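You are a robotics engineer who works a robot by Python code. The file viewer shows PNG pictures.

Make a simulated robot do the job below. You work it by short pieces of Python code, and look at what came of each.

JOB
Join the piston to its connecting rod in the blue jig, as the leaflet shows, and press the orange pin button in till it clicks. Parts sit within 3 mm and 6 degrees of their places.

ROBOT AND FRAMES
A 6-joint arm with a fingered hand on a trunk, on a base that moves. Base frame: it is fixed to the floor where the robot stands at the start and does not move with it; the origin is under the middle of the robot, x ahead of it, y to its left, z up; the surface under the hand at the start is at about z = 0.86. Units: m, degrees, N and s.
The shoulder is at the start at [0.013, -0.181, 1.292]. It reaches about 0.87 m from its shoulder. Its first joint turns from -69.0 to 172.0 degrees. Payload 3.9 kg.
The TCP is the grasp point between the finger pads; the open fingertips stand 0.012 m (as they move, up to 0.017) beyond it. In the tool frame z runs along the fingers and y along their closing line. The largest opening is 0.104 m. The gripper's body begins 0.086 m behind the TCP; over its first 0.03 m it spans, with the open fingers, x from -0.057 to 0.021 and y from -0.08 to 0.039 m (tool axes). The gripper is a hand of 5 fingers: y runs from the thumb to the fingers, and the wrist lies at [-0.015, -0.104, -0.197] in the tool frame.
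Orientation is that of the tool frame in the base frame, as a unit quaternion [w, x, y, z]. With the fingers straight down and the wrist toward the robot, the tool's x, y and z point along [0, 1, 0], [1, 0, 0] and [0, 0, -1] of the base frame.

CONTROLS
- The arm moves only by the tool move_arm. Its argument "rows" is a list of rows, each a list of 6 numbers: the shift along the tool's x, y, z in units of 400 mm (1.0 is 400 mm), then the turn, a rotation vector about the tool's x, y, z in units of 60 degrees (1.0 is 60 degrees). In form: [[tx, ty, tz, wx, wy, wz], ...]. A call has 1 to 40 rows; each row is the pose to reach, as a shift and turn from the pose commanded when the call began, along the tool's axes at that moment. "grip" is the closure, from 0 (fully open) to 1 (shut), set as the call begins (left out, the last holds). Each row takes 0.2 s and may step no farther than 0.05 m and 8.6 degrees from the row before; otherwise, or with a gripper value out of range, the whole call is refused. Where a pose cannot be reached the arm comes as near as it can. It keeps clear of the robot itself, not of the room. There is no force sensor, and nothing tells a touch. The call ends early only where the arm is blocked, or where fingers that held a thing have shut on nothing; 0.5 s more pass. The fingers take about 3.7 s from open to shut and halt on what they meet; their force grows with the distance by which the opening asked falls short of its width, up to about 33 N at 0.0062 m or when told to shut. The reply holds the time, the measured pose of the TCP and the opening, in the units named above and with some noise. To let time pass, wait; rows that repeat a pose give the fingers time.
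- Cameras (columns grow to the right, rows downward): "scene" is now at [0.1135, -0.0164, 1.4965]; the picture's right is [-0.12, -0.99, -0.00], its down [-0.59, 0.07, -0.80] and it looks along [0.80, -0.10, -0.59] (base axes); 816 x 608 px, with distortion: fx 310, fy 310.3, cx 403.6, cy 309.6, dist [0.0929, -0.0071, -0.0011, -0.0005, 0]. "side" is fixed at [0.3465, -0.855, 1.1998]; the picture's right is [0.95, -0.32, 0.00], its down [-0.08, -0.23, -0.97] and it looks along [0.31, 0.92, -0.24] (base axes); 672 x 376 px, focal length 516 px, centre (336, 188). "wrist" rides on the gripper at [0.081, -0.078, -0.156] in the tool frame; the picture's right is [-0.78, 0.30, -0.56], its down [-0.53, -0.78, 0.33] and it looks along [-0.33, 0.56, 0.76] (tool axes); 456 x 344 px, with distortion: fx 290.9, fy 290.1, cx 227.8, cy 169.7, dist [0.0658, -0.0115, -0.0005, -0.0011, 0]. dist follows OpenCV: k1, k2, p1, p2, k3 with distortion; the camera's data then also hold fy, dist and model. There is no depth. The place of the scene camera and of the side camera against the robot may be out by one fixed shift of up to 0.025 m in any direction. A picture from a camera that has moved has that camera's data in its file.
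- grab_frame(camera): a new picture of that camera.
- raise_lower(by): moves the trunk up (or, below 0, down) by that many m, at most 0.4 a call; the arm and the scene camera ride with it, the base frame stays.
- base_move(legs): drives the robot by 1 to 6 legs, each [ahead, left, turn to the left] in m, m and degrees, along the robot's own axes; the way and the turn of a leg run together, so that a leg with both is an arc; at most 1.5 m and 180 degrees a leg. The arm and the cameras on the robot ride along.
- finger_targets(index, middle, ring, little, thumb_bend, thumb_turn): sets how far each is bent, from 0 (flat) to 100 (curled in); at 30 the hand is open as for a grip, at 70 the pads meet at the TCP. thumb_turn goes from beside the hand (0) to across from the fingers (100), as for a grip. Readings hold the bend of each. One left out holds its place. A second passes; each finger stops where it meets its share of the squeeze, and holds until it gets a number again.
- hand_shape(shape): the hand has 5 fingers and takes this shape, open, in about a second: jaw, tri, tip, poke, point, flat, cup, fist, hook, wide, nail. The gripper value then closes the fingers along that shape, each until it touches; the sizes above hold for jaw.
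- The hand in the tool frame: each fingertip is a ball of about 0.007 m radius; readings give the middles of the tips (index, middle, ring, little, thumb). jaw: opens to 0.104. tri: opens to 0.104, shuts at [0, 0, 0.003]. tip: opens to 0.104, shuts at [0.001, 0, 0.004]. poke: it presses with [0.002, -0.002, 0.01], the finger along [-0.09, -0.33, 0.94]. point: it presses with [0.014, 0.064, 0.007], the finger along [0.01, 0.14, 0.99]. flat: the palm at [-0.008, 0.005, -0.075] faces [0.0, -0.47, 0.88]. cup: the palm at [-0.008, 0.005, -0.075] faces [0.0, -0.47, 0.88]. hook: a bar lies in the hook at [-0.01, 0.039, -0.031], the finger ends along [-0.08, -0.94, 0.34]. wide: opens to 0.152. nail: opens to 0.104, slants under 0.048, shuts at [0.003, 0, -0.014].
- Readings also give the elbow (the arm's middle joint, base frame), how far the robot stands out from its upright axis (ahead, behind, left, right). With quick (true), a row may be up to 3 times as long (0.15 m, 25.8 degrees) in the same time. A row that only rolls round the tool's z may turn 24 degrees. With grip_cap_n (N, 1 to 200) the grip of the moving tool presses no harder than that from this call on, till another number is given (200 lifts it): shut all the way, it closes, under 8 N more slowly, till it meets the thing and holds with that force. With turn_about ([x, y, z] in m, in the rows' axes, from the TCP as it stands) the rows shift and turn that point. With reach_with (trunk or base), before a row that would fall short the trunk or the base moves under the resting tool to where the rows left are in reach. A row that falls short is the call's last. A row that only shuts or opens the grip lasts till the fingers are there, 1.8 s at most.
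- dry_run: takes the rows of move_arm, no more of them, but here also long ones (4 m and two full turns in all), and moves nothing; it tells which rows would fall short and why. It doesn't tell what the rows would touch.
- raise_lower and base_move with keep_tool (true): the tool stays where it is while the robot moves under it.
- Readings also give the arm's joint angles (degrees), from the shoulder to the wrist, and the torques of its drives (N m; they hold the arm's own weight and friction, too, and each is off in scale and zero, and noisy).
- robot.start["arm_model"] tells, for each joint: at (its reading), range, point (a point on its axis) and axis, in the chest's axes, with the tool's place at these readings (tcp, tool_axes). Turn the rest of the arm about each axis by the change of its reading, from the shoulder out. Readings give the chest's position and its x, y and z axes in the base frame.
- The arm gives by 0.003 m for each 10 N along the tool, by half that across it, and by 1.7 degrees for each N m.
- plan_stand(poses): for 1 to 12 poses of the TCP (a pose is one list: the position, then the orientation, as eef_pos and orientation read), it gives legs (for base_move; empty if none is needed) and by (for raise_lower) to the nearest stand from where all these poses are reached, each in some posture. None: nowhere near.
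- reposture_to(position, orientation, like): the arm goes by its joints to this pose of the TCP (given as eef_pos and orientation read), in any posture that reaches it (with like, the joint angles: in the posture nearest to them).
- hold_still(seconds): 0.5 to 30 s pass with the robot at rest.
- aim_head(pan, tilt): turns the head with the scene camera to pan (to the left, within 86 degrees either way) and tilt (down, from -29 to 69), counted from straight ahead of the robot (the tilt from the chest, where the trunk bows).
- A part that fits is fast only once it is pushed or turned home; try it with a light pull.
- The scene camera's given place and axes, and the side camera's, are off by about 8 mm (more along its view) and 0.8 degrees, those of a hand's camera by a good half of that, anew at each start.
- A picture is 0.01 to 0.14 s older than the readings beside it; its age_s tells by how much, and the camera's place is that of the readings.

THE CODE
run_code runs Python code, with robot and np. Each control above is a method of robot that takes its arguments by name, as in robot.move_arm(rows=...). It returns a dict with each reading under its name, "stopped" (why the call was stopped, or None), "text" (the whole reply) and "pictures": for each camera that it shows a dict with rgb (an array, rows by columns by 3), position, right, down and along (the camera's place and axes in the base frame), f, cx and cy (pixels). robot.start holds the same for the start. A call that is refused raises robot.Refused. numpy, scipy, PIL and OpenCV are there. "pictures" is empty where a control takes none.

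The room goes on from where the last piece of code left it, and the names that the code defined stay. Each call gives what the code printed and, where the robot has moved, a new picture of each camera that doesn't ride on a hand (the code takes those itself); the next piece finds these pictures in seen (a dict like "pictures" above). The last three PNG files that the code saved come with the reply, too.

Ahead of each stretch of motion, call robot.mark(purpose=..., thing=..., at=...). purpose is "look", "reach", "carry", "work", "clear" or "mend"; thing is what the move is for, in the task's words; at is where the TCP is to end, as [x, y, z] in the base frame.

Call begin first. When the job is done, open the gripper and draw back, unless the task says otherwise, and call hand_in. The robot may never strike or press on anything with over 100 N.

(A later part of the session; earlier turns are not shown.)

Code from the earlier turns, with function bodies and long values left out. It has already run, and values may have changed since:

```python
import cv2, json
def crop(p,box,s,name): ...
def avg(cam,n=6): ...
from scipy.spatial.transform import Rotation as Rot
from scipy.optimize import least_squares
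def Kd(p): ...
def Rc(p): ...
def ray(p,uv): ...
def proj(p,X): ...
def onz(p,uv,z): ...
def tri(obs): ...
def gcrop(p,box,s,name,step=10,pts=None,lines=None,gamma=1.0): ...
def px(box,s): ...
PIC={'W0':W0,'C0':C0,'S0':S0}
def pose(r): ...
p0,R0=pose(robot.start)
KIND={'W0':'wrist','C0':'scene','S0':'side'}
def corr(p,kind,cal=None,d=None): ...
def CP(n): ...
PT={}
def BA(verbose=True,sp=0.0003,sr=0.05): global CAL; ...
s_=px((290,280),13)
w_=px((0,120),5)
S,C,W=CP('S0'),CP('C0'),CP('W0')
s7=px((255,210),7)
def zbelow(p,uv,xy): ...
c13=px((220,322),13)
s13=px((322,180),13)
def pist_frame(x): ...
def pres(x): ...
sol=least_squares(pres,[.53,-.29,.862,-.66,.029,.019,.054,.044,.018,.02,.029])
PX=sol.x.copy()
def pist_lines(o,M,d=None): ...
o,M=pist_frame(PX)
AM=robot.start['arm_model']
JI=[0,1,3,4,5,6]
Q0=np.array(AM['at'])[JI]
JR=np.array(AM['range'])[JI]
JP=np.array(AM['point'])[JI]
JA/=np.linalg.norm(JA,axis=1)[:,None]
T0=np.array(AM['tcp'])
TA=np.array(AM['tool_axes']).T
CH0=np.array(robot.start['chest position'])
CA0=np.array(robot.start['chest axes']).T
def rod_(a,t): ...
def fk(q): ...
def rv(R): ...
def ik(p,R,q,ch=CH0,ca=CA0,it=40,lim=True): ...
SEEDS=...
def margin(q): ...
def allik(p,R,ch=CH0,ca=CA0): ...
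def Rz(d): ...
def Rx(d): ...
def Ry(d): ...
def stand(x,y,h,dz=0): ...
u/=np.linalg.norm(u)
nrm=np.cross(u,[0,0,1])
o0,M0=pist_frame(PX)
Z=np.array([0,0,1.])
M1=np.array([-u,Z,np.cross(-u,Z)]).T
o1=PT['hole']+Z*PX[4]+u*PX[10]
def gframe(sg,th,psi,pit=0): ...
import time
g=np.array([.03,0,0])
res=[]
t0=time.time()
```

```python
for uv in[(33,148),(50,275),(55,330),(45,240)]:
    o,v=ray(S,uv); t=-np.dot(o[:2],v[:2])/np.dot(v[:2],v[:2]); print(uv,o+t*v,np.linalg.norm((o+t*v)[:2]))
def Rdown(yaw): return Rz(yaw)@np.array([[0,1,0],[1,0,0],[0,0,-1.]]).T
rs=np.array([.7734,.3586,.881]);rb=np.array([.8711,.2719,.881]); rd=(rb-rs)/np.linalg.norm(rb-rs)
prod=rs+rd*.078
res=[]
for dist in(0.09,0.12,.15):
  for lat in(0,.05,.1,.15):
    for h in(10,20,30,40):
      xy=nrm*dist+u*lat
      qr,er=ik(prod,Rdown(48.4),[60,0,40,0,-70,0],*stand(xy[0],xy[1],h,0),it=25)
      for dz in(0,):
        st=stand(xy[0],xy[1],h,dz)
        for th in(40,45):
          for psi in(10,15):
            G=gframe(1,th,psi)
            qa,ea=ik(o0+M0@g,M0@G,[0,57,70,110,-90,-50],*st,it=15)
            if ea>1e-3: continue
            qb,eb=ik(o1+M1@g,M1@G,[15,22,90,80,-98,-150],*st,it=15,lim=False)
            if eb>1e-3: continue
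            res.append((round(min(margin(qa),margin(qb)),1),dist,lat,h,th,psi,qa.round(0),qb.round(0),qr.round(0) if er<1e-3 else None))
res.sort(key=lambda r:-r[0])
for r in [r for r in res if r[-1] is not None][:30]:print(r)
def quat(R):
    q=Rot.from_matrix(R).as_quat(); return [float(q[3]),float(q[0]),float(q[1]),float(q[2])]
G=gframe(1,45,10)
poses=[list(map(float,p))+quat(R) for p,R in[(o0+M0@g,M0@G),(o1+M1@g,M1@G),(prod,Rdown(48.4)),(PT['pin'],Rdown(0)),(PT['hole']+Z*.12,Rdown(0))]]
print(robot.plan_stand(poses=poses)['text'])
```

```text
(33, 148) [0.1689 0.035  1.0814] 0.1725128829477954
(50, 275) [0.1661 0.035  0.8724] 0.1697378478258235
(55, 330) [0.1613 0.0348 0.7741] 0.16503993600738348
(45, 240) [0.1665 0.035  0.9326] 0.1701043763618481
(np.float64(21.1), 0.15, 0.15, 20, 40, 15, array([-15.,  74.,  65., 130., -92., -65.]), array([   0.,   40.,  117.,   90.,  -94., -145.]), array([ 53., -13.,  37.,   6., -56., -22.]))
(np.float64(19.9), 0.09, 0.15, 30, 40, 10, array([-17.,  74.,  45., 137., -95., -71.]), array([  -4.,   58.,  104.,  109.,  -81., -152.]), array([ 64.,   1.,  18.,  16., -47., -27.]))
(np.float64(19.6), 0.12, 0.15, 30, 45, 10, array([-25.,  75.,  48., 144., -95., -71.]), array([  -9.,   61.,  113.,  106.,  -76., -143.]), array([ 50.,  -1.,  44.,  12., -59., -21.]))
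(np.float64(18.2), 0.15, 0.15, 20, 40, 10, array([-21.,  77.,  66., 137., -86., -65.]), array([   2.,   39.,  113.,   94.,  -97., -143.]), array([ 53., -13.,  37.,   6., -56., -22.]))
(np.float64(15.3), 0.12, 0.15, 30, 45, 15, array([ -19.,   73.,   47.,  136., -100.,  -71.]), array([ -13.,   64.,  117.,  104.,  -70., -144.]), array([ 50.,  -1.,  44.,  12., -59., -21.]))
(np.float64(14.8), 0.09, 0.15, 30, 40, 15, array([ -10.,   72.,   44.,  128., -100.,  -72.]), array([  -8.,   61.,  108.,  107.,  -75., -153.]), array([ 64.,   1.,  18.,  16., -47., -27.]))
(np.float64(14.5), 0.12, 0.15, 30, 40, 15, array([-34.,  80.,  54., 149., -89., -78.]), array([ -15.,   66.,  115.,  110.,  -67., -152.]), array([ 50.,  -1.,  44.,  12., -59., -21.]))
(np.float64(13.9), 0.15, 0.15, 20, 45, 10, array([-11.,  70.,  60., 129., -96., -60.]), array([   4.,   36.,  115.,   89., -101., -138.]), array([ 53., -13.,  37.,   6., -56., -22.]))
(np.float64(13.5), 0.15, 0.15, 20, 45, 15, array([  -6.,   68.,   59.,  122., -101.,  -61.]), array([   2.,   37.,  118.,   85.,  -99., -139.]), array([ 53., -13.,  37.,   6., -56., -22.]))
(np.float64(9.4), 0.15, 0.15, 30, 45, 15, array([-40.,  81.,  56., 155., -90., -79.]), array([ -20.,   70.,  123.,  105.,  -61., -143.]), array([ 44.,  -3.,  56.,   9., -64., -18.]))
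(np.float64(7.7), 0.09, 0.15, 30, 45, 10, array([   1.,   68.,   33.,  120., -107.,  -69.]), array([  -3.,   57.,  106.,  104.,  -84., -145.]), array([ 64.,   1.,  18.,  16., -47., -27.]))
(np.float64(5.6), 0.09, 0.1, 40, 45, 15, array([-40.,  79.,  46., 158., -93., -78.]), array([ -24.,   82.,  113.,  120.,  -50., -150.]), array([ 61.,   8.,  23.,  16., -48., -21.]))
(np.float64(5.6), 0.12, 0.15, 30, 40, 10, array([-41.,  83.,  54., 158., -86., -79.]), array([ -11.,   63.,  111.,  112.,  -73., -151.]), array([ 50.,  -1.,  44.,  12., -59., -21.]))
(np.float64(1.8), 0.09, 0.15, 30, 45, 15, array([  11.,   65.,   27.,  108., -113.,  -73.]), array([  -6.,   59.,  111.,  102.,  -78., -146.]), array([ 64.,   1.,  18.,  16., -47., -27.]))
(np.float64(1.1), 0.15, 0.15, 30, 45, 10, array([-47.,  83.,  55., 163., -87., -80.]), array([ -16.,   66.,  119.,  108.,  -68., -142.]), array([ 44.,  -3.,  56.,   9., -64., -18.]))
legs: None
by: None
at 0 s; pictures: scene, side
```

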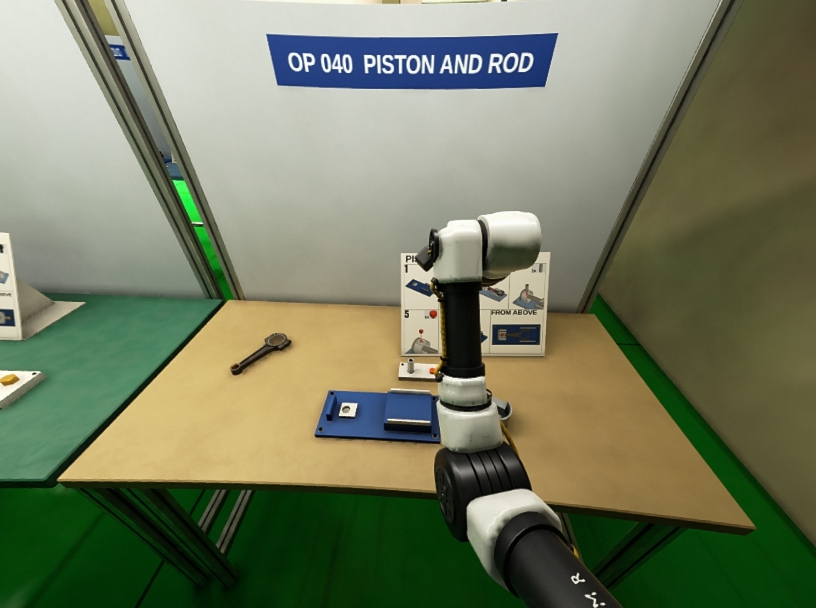

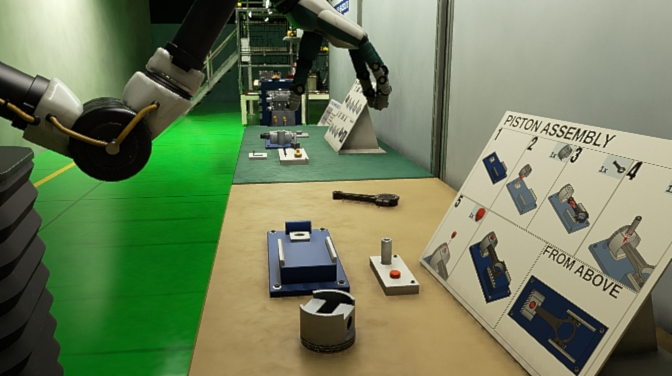

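```python
from scipy.spatial.transform import Slerp
def row_of(pc,Rcm,p,R): return [float(a) for a in np.r_[Rcm.T@(p-pc)/.4,np.degrees(rv(Rcm.T@R))/60]]
def interp(wps,ds=.03,da=7.):
    out=[]
    for (pa,Ra),(pb,Rb) in zip(wps[:-1],wps[1:]):
        w=rv(Ra.T@Rb); n=max(1,int(np.ceil(max(np.linalg.norm(pb-pa)/ds,np.degrees(np.linalg.norm(w))/da))))
        out+=[(pa+(pb-pa)*k/n,Ra@cv2.Rodrigues(w*k/n)[0]) for k in range(1,n+1)]
    return out
def track(path,q,st,show=3):
    qs=[]
    for i,(p,R) in enumerate(path):
        q2,e=ik(p,R,q,*st); 
        ps=st[0]+fk(q2)[2]@st[1].T
        if show and(i%show==0 or e>1e-3 or i==len(path)-1): print(i,p.round(3),q2.round(0),'dq',np.abs(q2-q).max().round(0),'FAIL %.3f'%e if e>1e-3 else '', 'elb',ps[2].round(2),'wr',ps[4].round(2))
        q=q2;qs.append(q)
    return qs
xy=nrm*.125+u*.15; HS=25; ST=stand(xy[0],xy[1],HS); print(xy)
G=gframe(1,40,10)
ps_,Rs_=np.r_[xy[:2],0]+Rz(HS)@p0,Rz(HS)@R0
pg,Rg=o0+M0@g,M0@G; pp,Rp=o1+M1@g,M1@G
wps=[(ps_,Rs_),(pg+Z*.08,Rg),(pg,Rg),(pg+Z*.12,Rg),(pp+Z*.10,Rp),(pp,Rp),(pp+Z*.1,Rp),(prod+Z*.1,Rdown(48.4)),(prod,Rdown(48.4))]
path=interp(wps); _=track(path,Q0,ST)
back=lambda p,R:(Rz(-HS)@(p-np.r_[xy[:2],0]),Rz(-HS)@R)
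rows=[row_of(p0,R0,*back(p,R)) for p,R in interp(wps,.2,30)]
print(len(rows)); print(robot.dry_run(rows=rows)['text'])
```

```text
[0.151  0.1238 0.    ]
0 [0.745 0.18  1.145] [  50.   -3.  101.   -1. -114.    0.] dq 8.0  elb [0.47 0.1  1.1 ] wr [0.66 0.11 1.34]
1 [0.733 0.154 1.135] [  46.    3.  107.    9. -115.    3.] dq 9.0 FAIL 0.010 elb [0.48 0.06 1.08] wr [0.66 0.08 1.33]
2 [0.722 0.128 1.126] [  42.   10.  112.   20. -115.    8.] dq 11.0 FAIL 0.018 elb [0.48 0.01 1.07] wr [0.65 0.05 1.32]
3 [0.71  0.102 1.117] [  37.   19.  117.   33. -115.   14.] dq 13.0 FAIL 0.005 elb [ 0.48 -0.04  1.06] wr [0.65 0.01 1.31]
6 [0.676 0.025 1.088] [ 14.  62. 124.  73. -80.  27.] dq 18.0  elb [ 0.42 -0.27  1.15] wr [ 0.64 -0.08  1.28]
7 [ 0.664 -0.001  1.079] [ -7.  95. 124.  93. -44.  24.] dq 36.0 FAIL 0.007 elb [ 0.41 -0.32  1.32] wr [ 0.64 -0.11  1.27]
8 [ 0.652 -0.027  1.069] [ -8.  95. 122.  99. -44.  18.] dq 6.0 FAIL 0.036 elb [ 0.41 -0.32  1.32] wr [ 0.64 -0.12  1.26]
9 [ 0.641 -0.053  1.06 ] [-10.  97. 119. 106. -43.  11.] dq 8.0 FAIL 0.053 elb [ 0.41 -0.32  1.33] wr [ 0.65 -0.13  1.24]
10 [ 0.629 -0.079  1.05 ] [-14.  99. 113. 118. -43.  -2.] dq 13.0 FAIL 0.063 elb [ 0.42 -0.31  1.34] wr [ 0.67 -0.16  1.22]
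11 [ 0.618 -0.104  1.041] [-18. 101. 110. 122. -41.  -7.] dq 5.0 FAIL 0.082 elb [ 0.42 -0.31  1.34] wr [ 0.67 -0.17  1.2 ]
12 [ 0.606 -0.13   1.032] [-25. 108. 102. 138. -34. -23.] dq 16.0 FAIL 0.111 elb [ 0.44 -0.29  1.37] wr [ 0.68 -0.2   1.2 ]
13 [ 0.595 -0.156  1.022] [-28. 106. 100. 138. -35. -26.] dq 3.0 FAIL 0.125 elb [ 0.44 -0.29  1.36] wr [ 0.68 -0.21  1.18]
14 [ 0.583 -0.182  1.013] [-20.  95.  94. 138. -49. -37.] dq 14.0 FAIL 0.124 elb [ 0.41 -0.32  1.31] wr [ 0.68 -0.25  1.17]
15 [ 0.571 -0.208  1.003] [-20.  91.  89. 138. -57. -41.] dq 8.0 FAIL 0.114 elb [ 0.41 -0.32  1.29] wr [ 0.68 -0.28  1.14]
16 [ 0.56  -0.233  0.994] [-39. 102.  77. 164. -63. -65.] dq 26.0 FAIL 0.089 elb [ 0.44 -0.3   1.32] wr [ 0.67 -0.33  1.12]
17 [ 0.548 -0.259  0.984] [-24.  86.  68. 144. -84. -61.] dq 21.0 FAIL 0.063 elb [ 0.39 -0.33  1.26] wr [ 0.65 -0.39  1.09]
18 [ 0.537 -0.285  0.975] [-29.  86.  60. 152. -91. -69.] dq 8.0 FAIL 0.075 elb [ 0.39 -0.33  1.26] wr [ 0.63 -0.44  1.09]
19 [ 0.537 -0.285  0.948] [-60. 101.  56. 164. -84. -87.] dq 31.0 FAIL 0.023 elb [ 0.44 -0.3   1.3 ] wr [ 0.62 -0.46  1.09]
20 [ 0.537 -0.285  0.922] [-66. 106.  49. 164. -88. -92.] dq 7.0 FAIL 0.170 elb [ 0.46 -0.28  1.3 ] wr [ 0.64 -0.46  1.12]
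21 [ 0.537 -0.285  0.895] [-66. 110.  44. 164. -88. -95.] dq 5.0 FAIL 0.213 elb [ 0.48 -0.27  1.31] wr [ 0.67 -0.46  1.16]
22 [ 0.537 -0.285  0.919] [-66. 107.  48. 164. -88. -92.] dq 4.0 FAIL 0.175 elb [ 0.46 -0.28  1.3 ] wr [ 0.65 -0.46  1.13]
23 [ 0.537 -0.285  0.943] [-53.  97.  56. 164. -86. -83.] dq 13.0 FAIL 0.069 elb [ 0.42 -0.31  1.29] wr [ 0.61 -0.46  1.09]
24 [ 0.537 -0.285  0.967] [-31.  87.  60. 153. -90. -70.] dq 22.0 FAIL 0.083 elb [ 0.39 -0.33  1.26] wr [ 0.63 -0.44  1.08]
25 [ 0.537 -0.285  0.991] [-26.  86.  62. 147. -91. -66.] dq 6.0 FAIL 0.068 elb [ 0.39 -0.33  1.26] wr [ 0.64 -0.43  1.09]
26 [ 0.537 -0.285  1.015] [-22.  88.  68. 142. -86. -62.] dq 6.0 FAIL 0.088 elb [ 0.4  -0.32  1.27] wr [ 0.67 -0.39  1.12]
27 [ 0.539 -0.268  1.015] [-50. 104.  54. 164. -93. -86.] dq 28.0 FAIL 0.076 elb [ 0.45 -0.29  1.32] wr [ 0.66 -0.44  1.15]
28 [ 0.542 -0.251  1.015] [-49. 107.  66. 164. -81. -91.] dq 13.0 FAIL 0.091 elb [ 0.46 -0.28  1.33] wr [ 0.68 -0.37  1.13]
29 [ 0.545 -0.234  1.015] [-35. 101.  79. 164. -71. -83.] dq 14.0 FAIL 0.103 elb [ 0.43 -0.3   1.33] wr [ 0.67 -0.32  1.13]
30 [ 0.548 -0.217  1.015] [-34. 102.  82. 164. -69. -87.] dq 4.0 FAIL 0.104 elb [ 0.43 -0.3   1.33] wr [ 0.67 -0.3   1.13]
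31 [ 0.55  -0.2    1.015] [-32. 104.  86. 164. -65. -92.] dq 5.0 FAIL 0.111 elb [ 0.44 -0.3   1.34] wr [ 0.68 -0.27  1.14]
32 [ 0.553 -0.183  1.014] [-31. 104.  89. 164. -62. -97.] dq 5.0 FAIL 0.111 elb [ 0.44 -0.3   1.35] wr [ 0.67 -0.25  1.15]
33 [ 0.556 -0.166  1.014] [ -31.  105.   92.  164.  -60. -102.] dq 5.0 FAIL 0.107 elb [ 0.44 -0.29  1.35] wr [ 0.67 -0.24  1.15]
34 [ 0.558 -0.149  1.014] [ -30.  106.   95.  164.  -58. -107.] dq 5.0 FAIL 0.102 elb [ 0.44 -0.29  1.36] wr [ 0.67 -0.23  1.16]
35 [ 0.561 -0.132  1.014] [ -29.  107.   97.  164.  -57. -113.] dq 5.0 FAIL 0.095 elb [ 0.44 -0.29  1.36] wr [ 0.67 -0.21  1.16]
36 [ 0.564 -0.115  1.014] [ -29.  107.   99.  164.  -56. -118.] dq 6.0 FAIL 0.086 elb [ 0.44 -0.29  1.36] wr [ 0.66 -0.2   1.16]
37 [ 0.567 -0.098  1.014] [ -28.  108.  101.  164.  -56. -124.] dq 6.0 FAIL 0.076 elb [ 0.44 -0.29  1.36] wr [ 0.66 -0.19  1.16]
38 [ 0.569 -0.081  1.014] [ -28.  108.  103.  164.  -56. -130.] dq 6.0 FAIL 0.065 elb [ 0.44 -0.29  1.37] wr [ 0.65 -0.18  1.17]
39 [ 0.572 -0.064  1.014] [ -27.  108.  105.  164.  -55. -136.] dq 6.0 FAIL 0.053 elb [ 0.44 -0.29  1.37] wr [ 0.65 -0.18  1.17]
40 [ 0.575 -0.047  1.014] [ -27.  109.  106.  164.  -55. -142.] dq 6.0 FAIL 0.040 elb [ 0.44 -0.29  1.37] wr [ 0.65 -0.17  1.17]
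41 [ 0.577 -0.03   1.014] [ -33.  115.  105.  164.  -56. -157.] dq 15.0 FAIL 0.018 elb [ 0.46 -0.26  1.39] wr [ 0.65 -0.17  1.17]
42 [ 0.58  -0.013  1.014] [ -24.  105.  109.  160.  -59. -151.] dq 10.0 FAIL 0.003 elb [ 0.43 -0.3   1.36] wr [ 0.64 -0.16  1.17]
45 [0.588 0.039 1.013] [  -2.   74.  118.  124.  -74. -137.] dq 8.0  elb [ 0.4  -0.31  1.2 ] wr [ 0.64 -0.11  1.17]
48 [0.591 0.056 0.963] [  -0.   58.  115.  109.  -84. -142.] dq 4.0  elb [ 0.38 -0.28  1.12] wr [ 0.64 -0.1   1.12]
51 [0.591 0.056 0.938] [  -1.   53.  113.  105.  -86. -144.] dq 4.0  elb [ 0.37 -0.26  1.09] wr [ 0.64 -0.1   1.09]
54 [0.591 0.056 1.013] [   1.   67.  119.  117.  -80. -139.] dq 4.0  elb [ 0.4  -0.3   1.16] wr [ 0.64 -0.1   1.17]
57 [0.629 0.095 1.008] [   9.   51.  117.  103.  -82. -113.] dq 8.0  elb [ 0.4  -0.24  1.09] wr [ 0.65 -0.07  1.16]
60 [0.667 0.135 1.003] [ 15.  36. 114.  85. -85. -91.] dq 7.0  elb [ 0.41 -0.17  1.04] wr [ 0.67 -0.03  1.16]
63 [0.705 0.175 0.998] [ 22.  21. 109.  64. -88. -73.] dq 7.0  elb [ 0.42 -0.08  1.02] wr [0.68 0.02 1.16]
66 [0.743 0.214 0.993] [ 30.   8. 100.  43. -89. -59.] dq 7.0  elb [0.43 0.   1.02] wr [0.7  0.07 1.16]
69 [0.781 0.254 0.988] [ 39.  -1.  85.  25. -84. -45.] dq 6.0  elb [0.44 0.06 1.05] wr [0.72 0.13 1.17]
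72 [0.819 0.294 0.983] [ 50.  -6.  63.  11. -76. -26.] dq 9.0  elb [0.47 0.11 1.1 ] wr [0.76 0.2  1.18]
75 [0.832 0.307 0.931] [ 54.  -6.  46.   9. -65. -21.] dq 4.0  elb [0.48 0.12 1.12] wr [0.77 0.22 1.13]
77 [0.832 0.307 0.881] [ 55.  -6.  35.  10. -55. -23.] dq 6.0  elb [0.48 0.12 1.13] wr [0.77 0.22 1.08]
18
would fall short: row 1, 2, 3, 4, 5, 6, 7, 8, 9, 10, 11 (row 1: joint 5 at its end (1 is at the shoulder); short by 0.147 m and 13.0 degrees; another posture of the arm reaches the last pose; with reach_with the robot looks for a place from which the rows are in reach)
fingertips at the last pose, as now bent (base frame): [[0.744, -0.091, 0.879], [0.752, -0.106, 0.878], [0.759, -0.122, 0.882], [0.763, -0.137, 0.901], [0.639, -0.143, 0.88]]
at 0 s; pictures: scene, side
```

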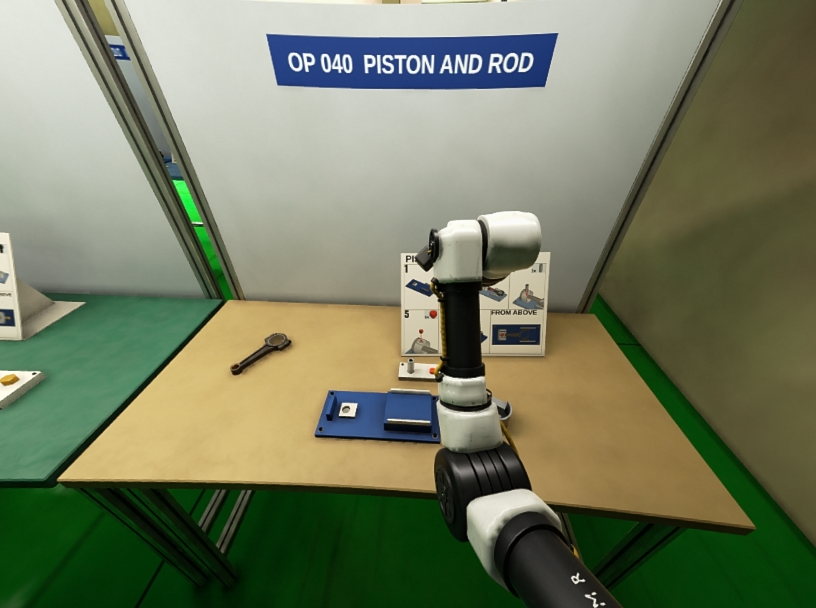

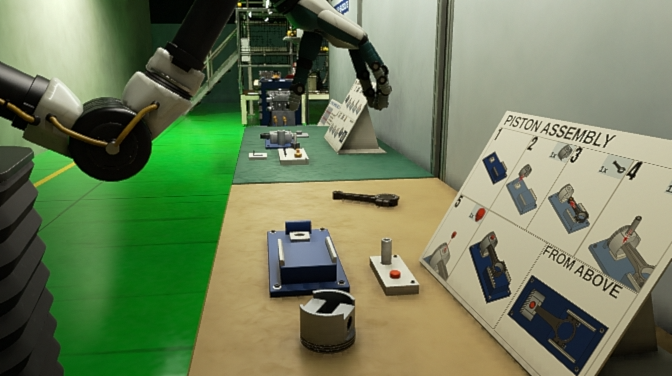

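```python
def sv(q):
    t,Rr,ps,ax=fk(q);J=np.r_[np.cross(ax,t-ps).T,.3*ax.T];return np.linalg.svd(J,compute_uv=False)[-1]*np.sign(np.linalg.det(J))
print(sv(Q0))
sg0=np.sign(sv(Q0))
res=[];t0=time.time()
for th,psi in[(40,0),(40,10),(40,18),(33,10)]:
  G=gframe(1,th,psi);pg,Rg=o0+M0@g,M0@G; pp,Rp=o1+M1@g,M1@G
  path=[(pp,Rp)]+interp([(pp,Rp),(pp+Z*.06,Rp),(pg+Z*.09,Rg),(pg,Rg)],.07,20)
  for dist in(0.03,0.07,0.11,.15):
   for lat in(-.2,-.15,-.1,-.05,0,.05,.1):
    for h in(-10,0,10,20,30):
      xy=nrm*dist+u*lat; st=stand(xy[0],xy[1],h,0)
      q=np.array([25,10,85,65,-98,-150.]);m=99;s=9;ok=True;qs=[]
      for p,R in path:
        q,e=ik(p,R,q,*st,it=15,lim=False)
        m=min(m,margin(q));s=min(s,sv(q)*sg0);qs.append(q)
        if e>1e-3 or m<0: ok=False;break
      if ok: res.append((round(float(m),1),round(float(s),3),dist,lat,h,th,psi,qs[-1].round(0),qs[0].round(0)))
res.sort(key=lambda r:-min(r[0]/12,r[1]/.06))
for r in res[:40]:print(r)
print(time.time()-t0)
```

```text
-0.13076202369554346
(14.9, 0.06, 0.07, -0.2, 30, 33, 10, array([  4.,  49.,  96.,  91., -74., -17.]), array([  45.,    1.,   57.,   59.,  -93., -157.]))
(11.7, 0.057, 0.03, -0.15, 30, 33, 10, array([  8.,  53.,  84.,  98., -78., -27.]), array([  46.,    8.,   54.,   64.,  -96., -160.]))
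(11.2, 0.068, 0.07, -0.2, 30, 40, 10, array([  8.,  47.,  89.,  97., -79., -19.]), array([  47.,   -1.,   56.,   52.,  -96., -152.]))
(10.0, 0.063, 0.03, -0.15, 30, 40, 10, array([ 13.,  50.,  75., 100., -84., -28.]), array([  47.,    6.,   54.,   57.,  -98., -155.]))
(9.7, 0.069, 0.11, -0.2, 20, 33, 10, array([ 12.,  31.,  99.,  76., -89., -16.]), array([  45.,  -12.,   55.,   49.,  -95., -159.]))
(9.6, 0.065, 0.07, -0.15, 20, 33, 10, array([ 16.,  37.,  89.,  83., -89., -23.]), array([  46.,   -5.,   54.,   55.,  -98., -161.]))
(9.5, 0.052, 0.11, -0.2, 30, 40, 10, array([ -2.,  51.,  99.,  99., -71., -15.]), array([  39.,   -4.,   69.,   50.,  -98., -146.]))
(9.5, 0.057, 0.03, -0.2, 30, 40, 18, array([ 24.,  40.,  69.,  89., -95., -31.]), array([  51.,   -0.,   48.,   47.,  -91., -159.]))
(8.8, 0.048, 0.07, -0.15, 30, 40, 10, array([  1.,  56.,  88., 107., -75., -25.]), array([  39.,    4.,   70.,   57., -101., -148.]))
(8.6, 0.068, 0.03, -0.15, 30, 40, 18, array([ 20.,  46.,  69.,  95., -95., -34.]), array([  42.,    4.,   64.,   51.,  -97., -155.]))
(8.6, 0.051, 0.03, -0.05, 30, 40, 18, array([ 14.,  56.,  62., 106., -97., -45.]), array([  30.,   16.,   83.,   64., -102., -150.]))
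(11.1, 0.042, 0.03, 0, 30, 40, 18, array([  13.,   59.,   54.,  107., -100.,  -52.]), array([  24.,   24.,   89.,   73., -101., -149.]))
(8.3, 0.06, 0.03, -0.1, 30, 40, 18, array([ 16.,  52.,  66., 101., -95., -39.]), array([  36.,   10.,   75.,   57., -101., -153.]))
(8.3, 0.078, 0.07, -0.2, 30, 40, 18, array([ 14.,  43.,  83.,  94., -89., -25.]), array([  42.,   -3.,   64.,   45.,  -95., -153.]))
(14.0, 0.04, 0.11, -0.2, 30, 33, 10, array([ -5.,  53., 105.,  93., -66., -13.]), array([  37.,   -2.,   70.,   56.,  -95., -151.]))
(7.8, 0.051, 0.03, -0.1, 30, 40, 10, array([  8.,  56.,  72., 108., -84., -34.]), array([  40.,   11.,   67.,   63., -102., -151.]))
(7.5, 0.075, 0.11, -0.15, 20, 33, 10, array([  7.,  41., 100.,  86., -84., -19.]), array([  37.,   -9.,   69.,   52., -101., -156.]))
(7.4, 0.063, 0.07, -0.15, 30, 40, 18, array([  8.,  51.,  82., 102., -87., -30.]), array([  35.,    1.,   77.,   49., -100., -150.]))
(11.6, 0.037, 0.03, -0.1, 30, 33, 10, array([  2.,  60.,  81., 108., -75., -34.]), array([  38.,   13.,   66.,   70.,  -99., -157.]))
(7.3, 0.039, 0.03, -0.05, 30, 40, 10, array([  5.,  61.,  67., 114., -86., -41.]), array([  34.,   18.,   76.,   70., -104., -149.]))
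(7.2, 0.046, 0.07, -0.1, 30, 40, 18, array([  3.,  58.,  80., 110., -85., -36.]), array([  29.,    7.,   86.,   56., -102., -148.]))
(7.1, 0.072, 0.15, -0.2, 20, 40, 0, array([  0.,  36., 109.,  81., -76.,  -4.]), array([  43.,  -15.,   57.,   49., -100., -147.]))
(9.9, 0.035, 0.11, 0.1, 20, 40, 18, array([   4.,   62.,   64.,  112., -101.,  -56.]), array([  11.,   25.,  109.,   78., -104., -146.]))
(13.1, 0.033, 0.07, -0.2, 30, 40, 0, array([ -1.,  52.,  96.,  98., -65., -11.]), array([  55.,    1.,   38.,   60.,  -95., -154.]))
(12.7, 0.033, 0.07, -0.15, 30, 33, 10, array([ -4.,  59.,  95., 103., -68., -24.]), array([  37.,    6.,   70.,   64.,  -98., -153.]))
(6.6, 0.053, 0.03, -0.1, 20, 33, 10, array([ 22.,  41.,  75.,  86., -93., -32.]), array([  49.,    1.,   49.,   59., -100., -165.]))
(6.5, 0.067, 0.11, -0.2, 30, 40, 18, array([  5.,  46.,  94.,  97., -82., -21.]), array([  36.,   -7.,   75.,   41.,  -98., -150.]))
(9.6, 0.032, 0.11, -0.2, 20, 40, 0, array([  8.,  34., 100.,  81., -80.,  -8.]), array([  55.,  -11.,   36.,   53.,  -95., -155.]))
(6.4, 0.072, 0.07, -0.1, 20, 33, 10, array([ 12.,  45.,  88.,  91., -87., -27.]), array([  39.,   -1.,   67.,   59., -103., -158.]))
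(6.0, 0.068, 0.11, -0.2, 20, 40, 10, array([ 14.,  31.,  93.,  82., -91., -16.]), array([  47.,  -14.,   54.,   43.,  -96., -154.]))
(7.4, 0.03, 0.15, -0.2, 30, 40, 10, array([-10.,  55., 108., 100., -63., -12.]), array([  33.,   -8.,   79.,   46., -101., -143.]))
(6.5, 0.029, 0.03, -0.1, 30, 40, 0, array([ -2.,  63.,  80., 116., -69., -29.]), array([  46.,   12.,   53.,   69., -104., -151.]))
(8.8, 0.029, 0.03, 0, 30, 40, 10, array([  3.,  64.,  60., 118., -89., -48.]), array([  28.,   25.,   82.,   78., -104., -148.]))
(8.6, 0.029, 0.07, 0.1, 20, 33, 10, array([  4.,  64.,  64., 112., -91., -55.]), array([  20.,   27.,   90.,   88., -106., -154.]))
(5.8, 0.034, 0.07, 0.05, 20, 33, 10, array([  3.,  63.,  73., 111., -87., -47.]), array([  25.,   19.,   87.,   80., -107., -153.]))
(8.9, 0.028, 0.03, 0.05, 30, 40, 18, array([  18.,   60.,   42.,  103., -106.,  -61.]), array([  18.,   33.,   94.,   81.,  -97., -150.]))
(5.5, 0.066, 0.07, -0.15, 20, 40, 10, array([ 19.,  36.,  81.,  87., -93., -24.]), array([  47.,   -7.,   54.,   48., -100., -156.]))
(5.5, 0.044, 0.11, -0.15, 30, 40, 18, array([ -2.,  56.,  93., 107., -78., -27.]), array([  29.,   -2.,   86.,   46., -102., -147.]))
(8.4, 0.027, 0.07, -0.05, 30, 40, 18, array([ -2.,  64.,  76., 118., -85., -43.]), array([  23.,   15.,   94.,   64., -102., -146.]))
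(5.3, 0.07, 0.03, -0.05, 20, 33, 10, array([ 20.,  46.,  71.,  91., -93., -37.]), array([  42.,    6.,   61.,   65., -105., -162.]))
1.8787403106689453
at 0 s; pictures: none, as the robot has not moved
```

```python
res=[]
for th,psi in[(38,5),(38,10),(38,15)]:
  G=gframe(1,th,psi);pg,Rg=o0+M0@g,M0@G; pp,Rp=o1+M1@g,M1@G
  path=[(pp,Rp)]+interp([(pp,Rp),(pp+Z*.06,Rp),(pg+Z*.09,Rg),(pg,Rg)],.07,20)
  for dist in(-.03,0,.02,0.04,0.06,.08):
   for lat in(-.24,-.21,-.18,-.15,-.12,-.09,-.06):
    for h in(25,30,35,40,45):
      xy=nrm*dist+u*lat; st=stand(xy[0],xy[1],h,0)
      q=np.array([25,10,85,65,-98,-150.]);m=99;s=9;ok=True;qs=[]
      for p,R in path:
        q,e=ik(p,R,q,*st,it=15,lim=False)
        m=min(m,margin(q));s=min(s,sv(q)*sg0);qs.append(q)
        if e>1e-3 or m<0: ok=False;break
      if ok: res.append((round(float(m),1),round(float(s),3),dist,lat,h,th,psi,qs[-1].round(0),qs[0].round(0)))
res.sort(key=lambda r:-min(r[0]/12,r[1]/.065))
for r in res[:12]:print(r)
xy=nrm*.05+u*-.185; HS=32; ST=stand(xy[0],xy[1],HS); print(xy)
G=gframe(1,38,12)
ps_,Rs_=np.r_[xy[:2],0]+Rz(HS)@p0,Rz(HS)@R0
pg,Rg=o0+M0@g,M0@G; pp,Rp=o1+M1@g,M1@G
wps=[(ps_,Rs_),(pg+Z*.08,Rg),(pg,Rg),(pg+Z*.09,Rg),(pp+Z*.06,Rp),(pp,Rp),(pp+Z*.1,Rp)]
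path=interp(wps); _=track(path,Q0,ST)
rows=[row_of(p0,R0,*back(p,R)) for p,R in interp(wps,.08,20)]
print(len(rows)); print(robot.dry_run(rows=rows)['text'])
```

```text
(12.7, 0.067, 0.08, -0.21, 30, 38, 10, array([  6.,  47.,  93.,  94., -77., -16.]), array([  46.,   -2.,   57.,   53.,  -94., -152.]))
(15.3, 0.065, 0.06, -0.24, 35, 38, 15, array([  9.,  47.,  87.,  95., -79., -20.]), array([  48.,    1.,   53.,   51.,  -90., -155.]))
(11.9, 0.069, 0.06, -0.21, 30, 38, 15, array([ 14.,  43.,  84.,  91., -86., -23.]), array([  47.,   -2.,   55.,   49.,  -92., -156.]))
(12.3, 0.064, 0.08, -0.24, 30, 38, 15, array([ 13.,  39.,  89.,  87., -85., -18.]), array([  49.,   -6.,   52.,   46.,  -90., -156.]))
(11.7, 0.07, 0.04, -0.18, 30, 38, 15, array([ 16.,  45.,  78.,  94., -88., -28.]), array([  46.,    2.,   56.,   52.,  -95., -157.]))
(14.8, 0.063, 0.04, -0.21, 35, 38, 15, array([ 10.,  50.,  81.,  99., -81., -25.]), array([  47.,    5.,   55.,   54.,  -92., -155.]))
(11.9, 0.062, 0.06, -0.18, 30, 38, 10, array([  6.,  50.,  88.,  98., -78., -22.]), array([  45.,    2.,   58.,   56.,  -97., -153.]))
(14.8, 0.062, 0.08, -0.24, 35, 38, 15, array([  5.,  49.,  92.,  96., -76., -18.]), array([  44.,   -0.,   61.,   50.,  -91., -152.]))
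(11.2, 0.074, 0.08, -0.21, 30, 38, 15, array([  9.,  44.,  90.,  93., -83., -20.]), array([  43.,   -3.,   62.,   48.,  -94., -153.]))
(14.1, 0.06, 0.02, -0.18, 35, 38, 15, array([ 12.,  52.,  74., 101., -84., -31.]), array([  46.,    9.,   57.,   57.,  -94., -156.]))
(11.0, 0.069, 0.02, -0.15, 30, 38, 15, array([ 19.,  47.,  70.,  95., -91., -33.]), array([  46.,    6.,   57.,   56.,  -96., -158.]))
(10.9, 0.069, 0.06, -0.18, 30, 38, 15, array([ 11.,  47.,  84.,  97., -84., -25.]), array([  42.,    1.,   64.,   52.,  -96., -154.]))
[ 0.0142 -0.1911  0.    ]
0 [ 0.599 -0.059  1.138] [  49.   -2.  100.    2. -113.    1.] dq 11.0  elb [ 0.34 -0.18  1.09] wr [ 0.53 -0.14  1.34]
3 [ 0.58  -0.127  1.089] [  36.   20.  112.   40. -109.   14.] dq 13.0  elb [ 0.35 -0.33  1.05] wr [ 0.55 -0.24  1.28]
6 [ 0.562 -0.195  1.04 ] [ 19.  47. 112.  75. -85.  13.] dq 11.0  elb [ 0.33 -0.49  1.09] wr [ 0.57 -0.33  1.22]
9 [ 0.543 -0.262  0.991] [  7.  62. 100. 103. -73.  -8.] dq 9.0  elb [ 0.32 -0.56  1.14] wr [ 0.6  -0.41  1.15]
12 [ 0.537 -0.285  0.922] [  7.  55.  88. 103. -78. -21.] dq 4.0  elb [ 0.31 -0.54  1.11] wr [ 0.6  -0.44  1.07]
15 [ 0.537 -0.285  0.955] [  6.  60.  92. 107. -76. -18.] dq 4.0  elb [ 0.31 -0.56  1.13] wr [ 0.6  -0.44  1.1 ]
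18 [ 0.542 -0.251  0.984] [ 12.  56.  96. 104. -79. -24.] dq 4.0  elb [ 0.32 -0.54  1.12] wr [ 0.61 -0.4   1.13]
21 [ 0.55  -0.2    0.982] [ 19.  45.  96.  95. -86. -39.] dq 5.0  elb [ 0.33 -0.48  1.08] wr [ 0.61 -0.35  1.13]
24 [ 0.558 -0.149  0.98 ] [ 25.  35.  94.  88. -92. -56.] dq 6.0  elb [ 0.34 -0.43  1.06] wr [ 0.62 -0.3   1.13]
27 [ 0.567 -0.098  0.979] [ 30.  26.  91.  81. -97. -76.] dq 7.0  elb [ 0.34 -0.37  1.05] wr [ 0.62 -0.25  1.13]
30 [ 0.575 -0.047  0.977] [  35.   18.   86.   73. -100.  -97.] dq 7.0  elb [ 0.34 -0.32  1.05] wr [ 0.63 -0.2   1.13]
33 [0.583 0.004 0.975] [  40.   10.   79.   65. -102. -120.] dq 8.0  elb [ 0.35 -0.27  1.06] wr [ 0.63 -0.15  1.13]
36 [0.591 0.056 0.973] [  45.    4.   68.   58. -101. -145.] dq 8.0  elb [ 0.35 -0.22  1.08] wr [ 0.64 -0.1   1.13]
39 [0.591 0.056 0.938] [  45.    4.   63.   56.  -98. -150.] dq 5.0  elb [ 0.35 -0.23  1.08] wr [ 0.64 -0.1   1.09]
42 [0.591 0.056 1.013] [  47.    5.   73.   59. -105. -140.] dq 3.0  elb [ 0.36 -0.22  1.09] wr [ 0.64 -0.1   1.17]
17
every row is in reach
fingertips at the last pose, as now bent (base frame): [[0.577, -0.058, 0.996], [0.582, -0.047, 1.008], [0.585, -0.04, 1.024], [0.578, -0.042, 1.047], [0.662, -0.133, 1.026]]
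at 0 s; pictures: scene, side
```

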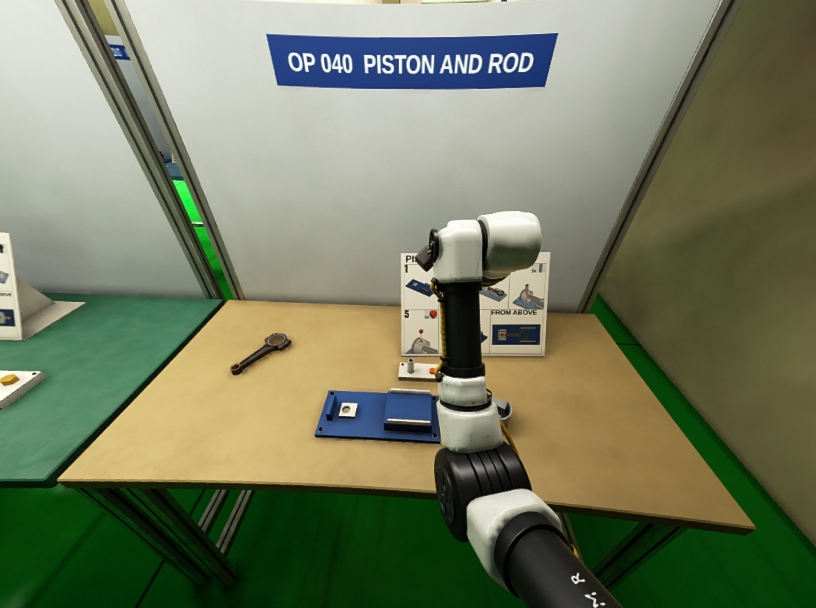

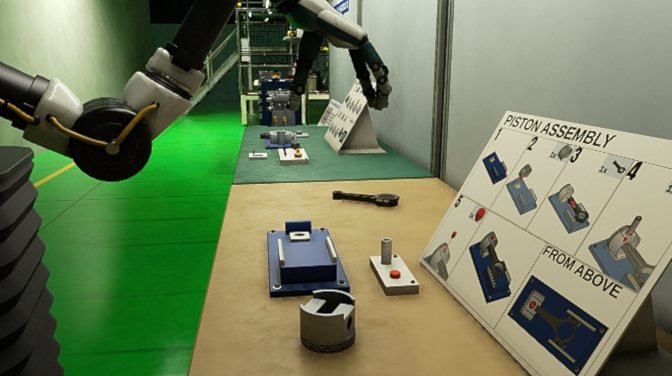

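```python
LAST=robot.start
def leg_to(x,y,h):
    x0,y0,h0=LAST['robot x, y, heading']; d=Rz(-h0)@np.array([x-x0,y-y0,0]); t=h-h0
    b=Rz(-t/2)@d/np.sinc(np.radians(t/2)/np.pi); return [float(b[0]),float(b[1]),float(t)]
def show(r):
    global LAST; LAST=r
    print({k:r[k] for k in['stopped','time_s','eef_pos','orientation','finger_gap','bend','joint angles','joint torques','robot x, y, heading','chest position'] if k in r})
TP={'W0':(p0,R0)}; RD={}
def snap(n,cams='WCS'):
    for c in cams:
        kind={'W':'wrist','C':'scene','S':'side'}[c]; PIC[c+str(n)]=avg(kind,5); KIND[c+str(n)]=kind
    TP['W'+str(n)]=pose(LAST); RD[n]=LAST
L=lambda a:[round(float(x),4) for x in a]
robot.mark(purpose='reach',thing='piston',at=L(np.array([.025,-.195,0])+Rz(32)@p0))
show(robot.base_move(legs=[leg_to(.025,-.195,32)]))
snap(1)
gcrop(CP('W1'),(0,0,456,344),2.6,'a.png',step=20,pts=np.array(list(PT.values())))
gcrop(CP('C1'),(300,300,660,520),4,'b.png',step=20,pts=np.array(list(PT.values())))
```

```text
{'stopped': None, 'time_s': 2.5, 'eef_pos': [0.6162, -0.0346, 1.1539], 'orientation': [-0.002, 0.482, 0.876, 0.0], 'finger_gap': 0.1039, 'bend': [30.0, 30.0, 30.0, 30.0, 30.0, 97.0], 'joint angles': [52.6, -8.4, 0.0, 95.5, -8.7, -110.4, -0.8], 'joint torques': [18.6, -1.0, -0.73, 3.97, -0.36, 0.88, 0.0], 'robot x, y, heading': [0.0262, -0.1908, 32.4], 'chest position': [0.0067, -0.2089, 1.2916]}
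at 2 s; pictures: scene, side, a.png, b.png
```

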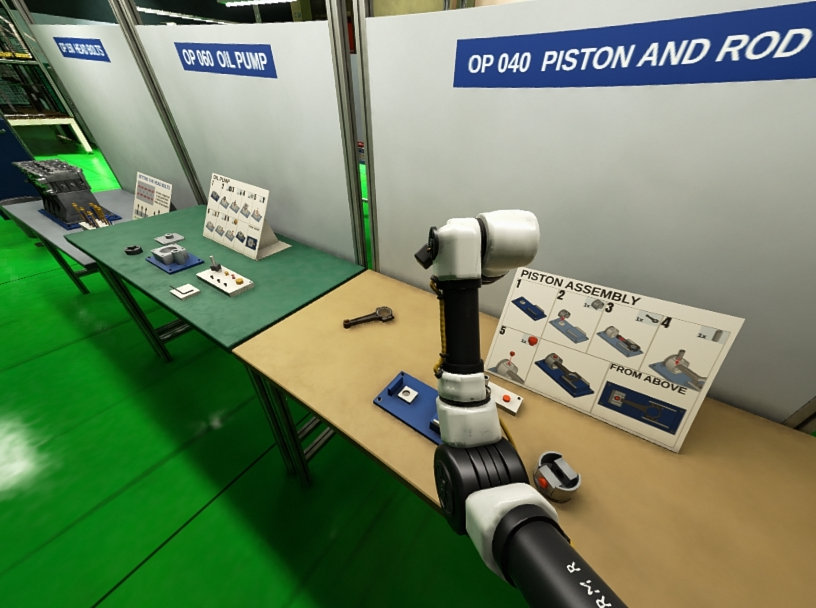

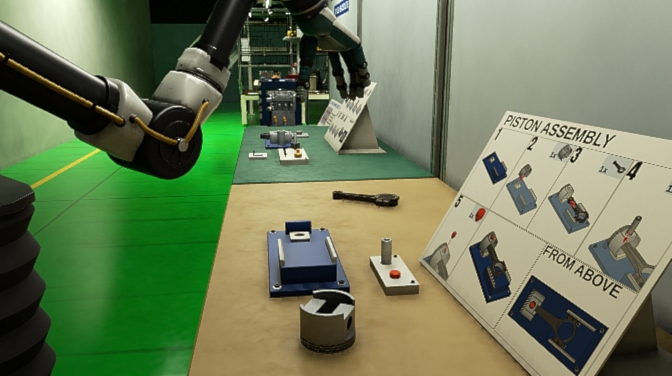

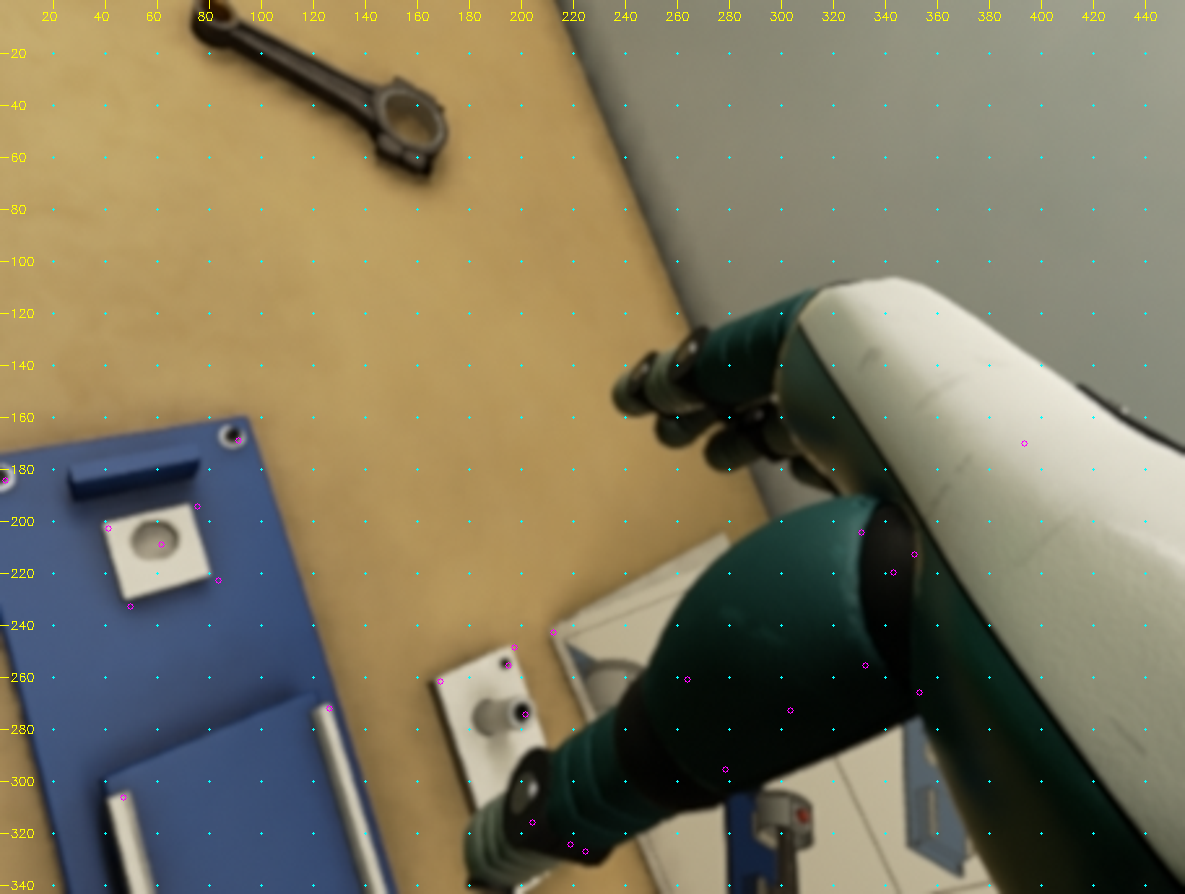

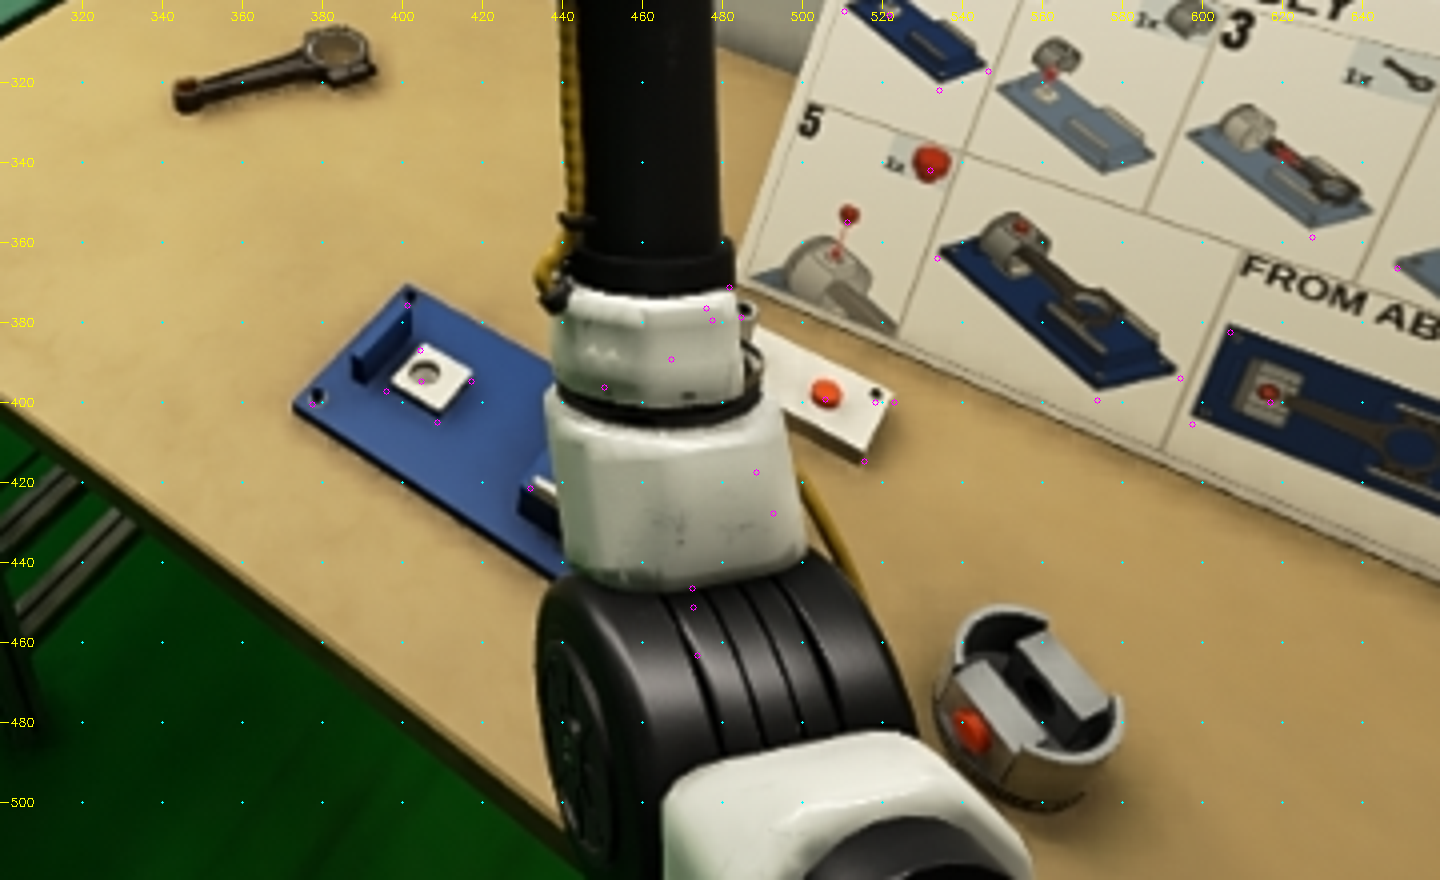

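```python
gcrop(CP('W1'),(0,150,230,320),6,'a.png',step=0)
gcrop(CP('C1'),(335,300,545,430),7,'b.png',step=0,gamma=.8)
gcrop(CP('C1'),(480,260,750,510),5,'c.png',step=0,gamma=.8)
```

```text
at 2 s; pictures: a.png, b.png, c.png
```

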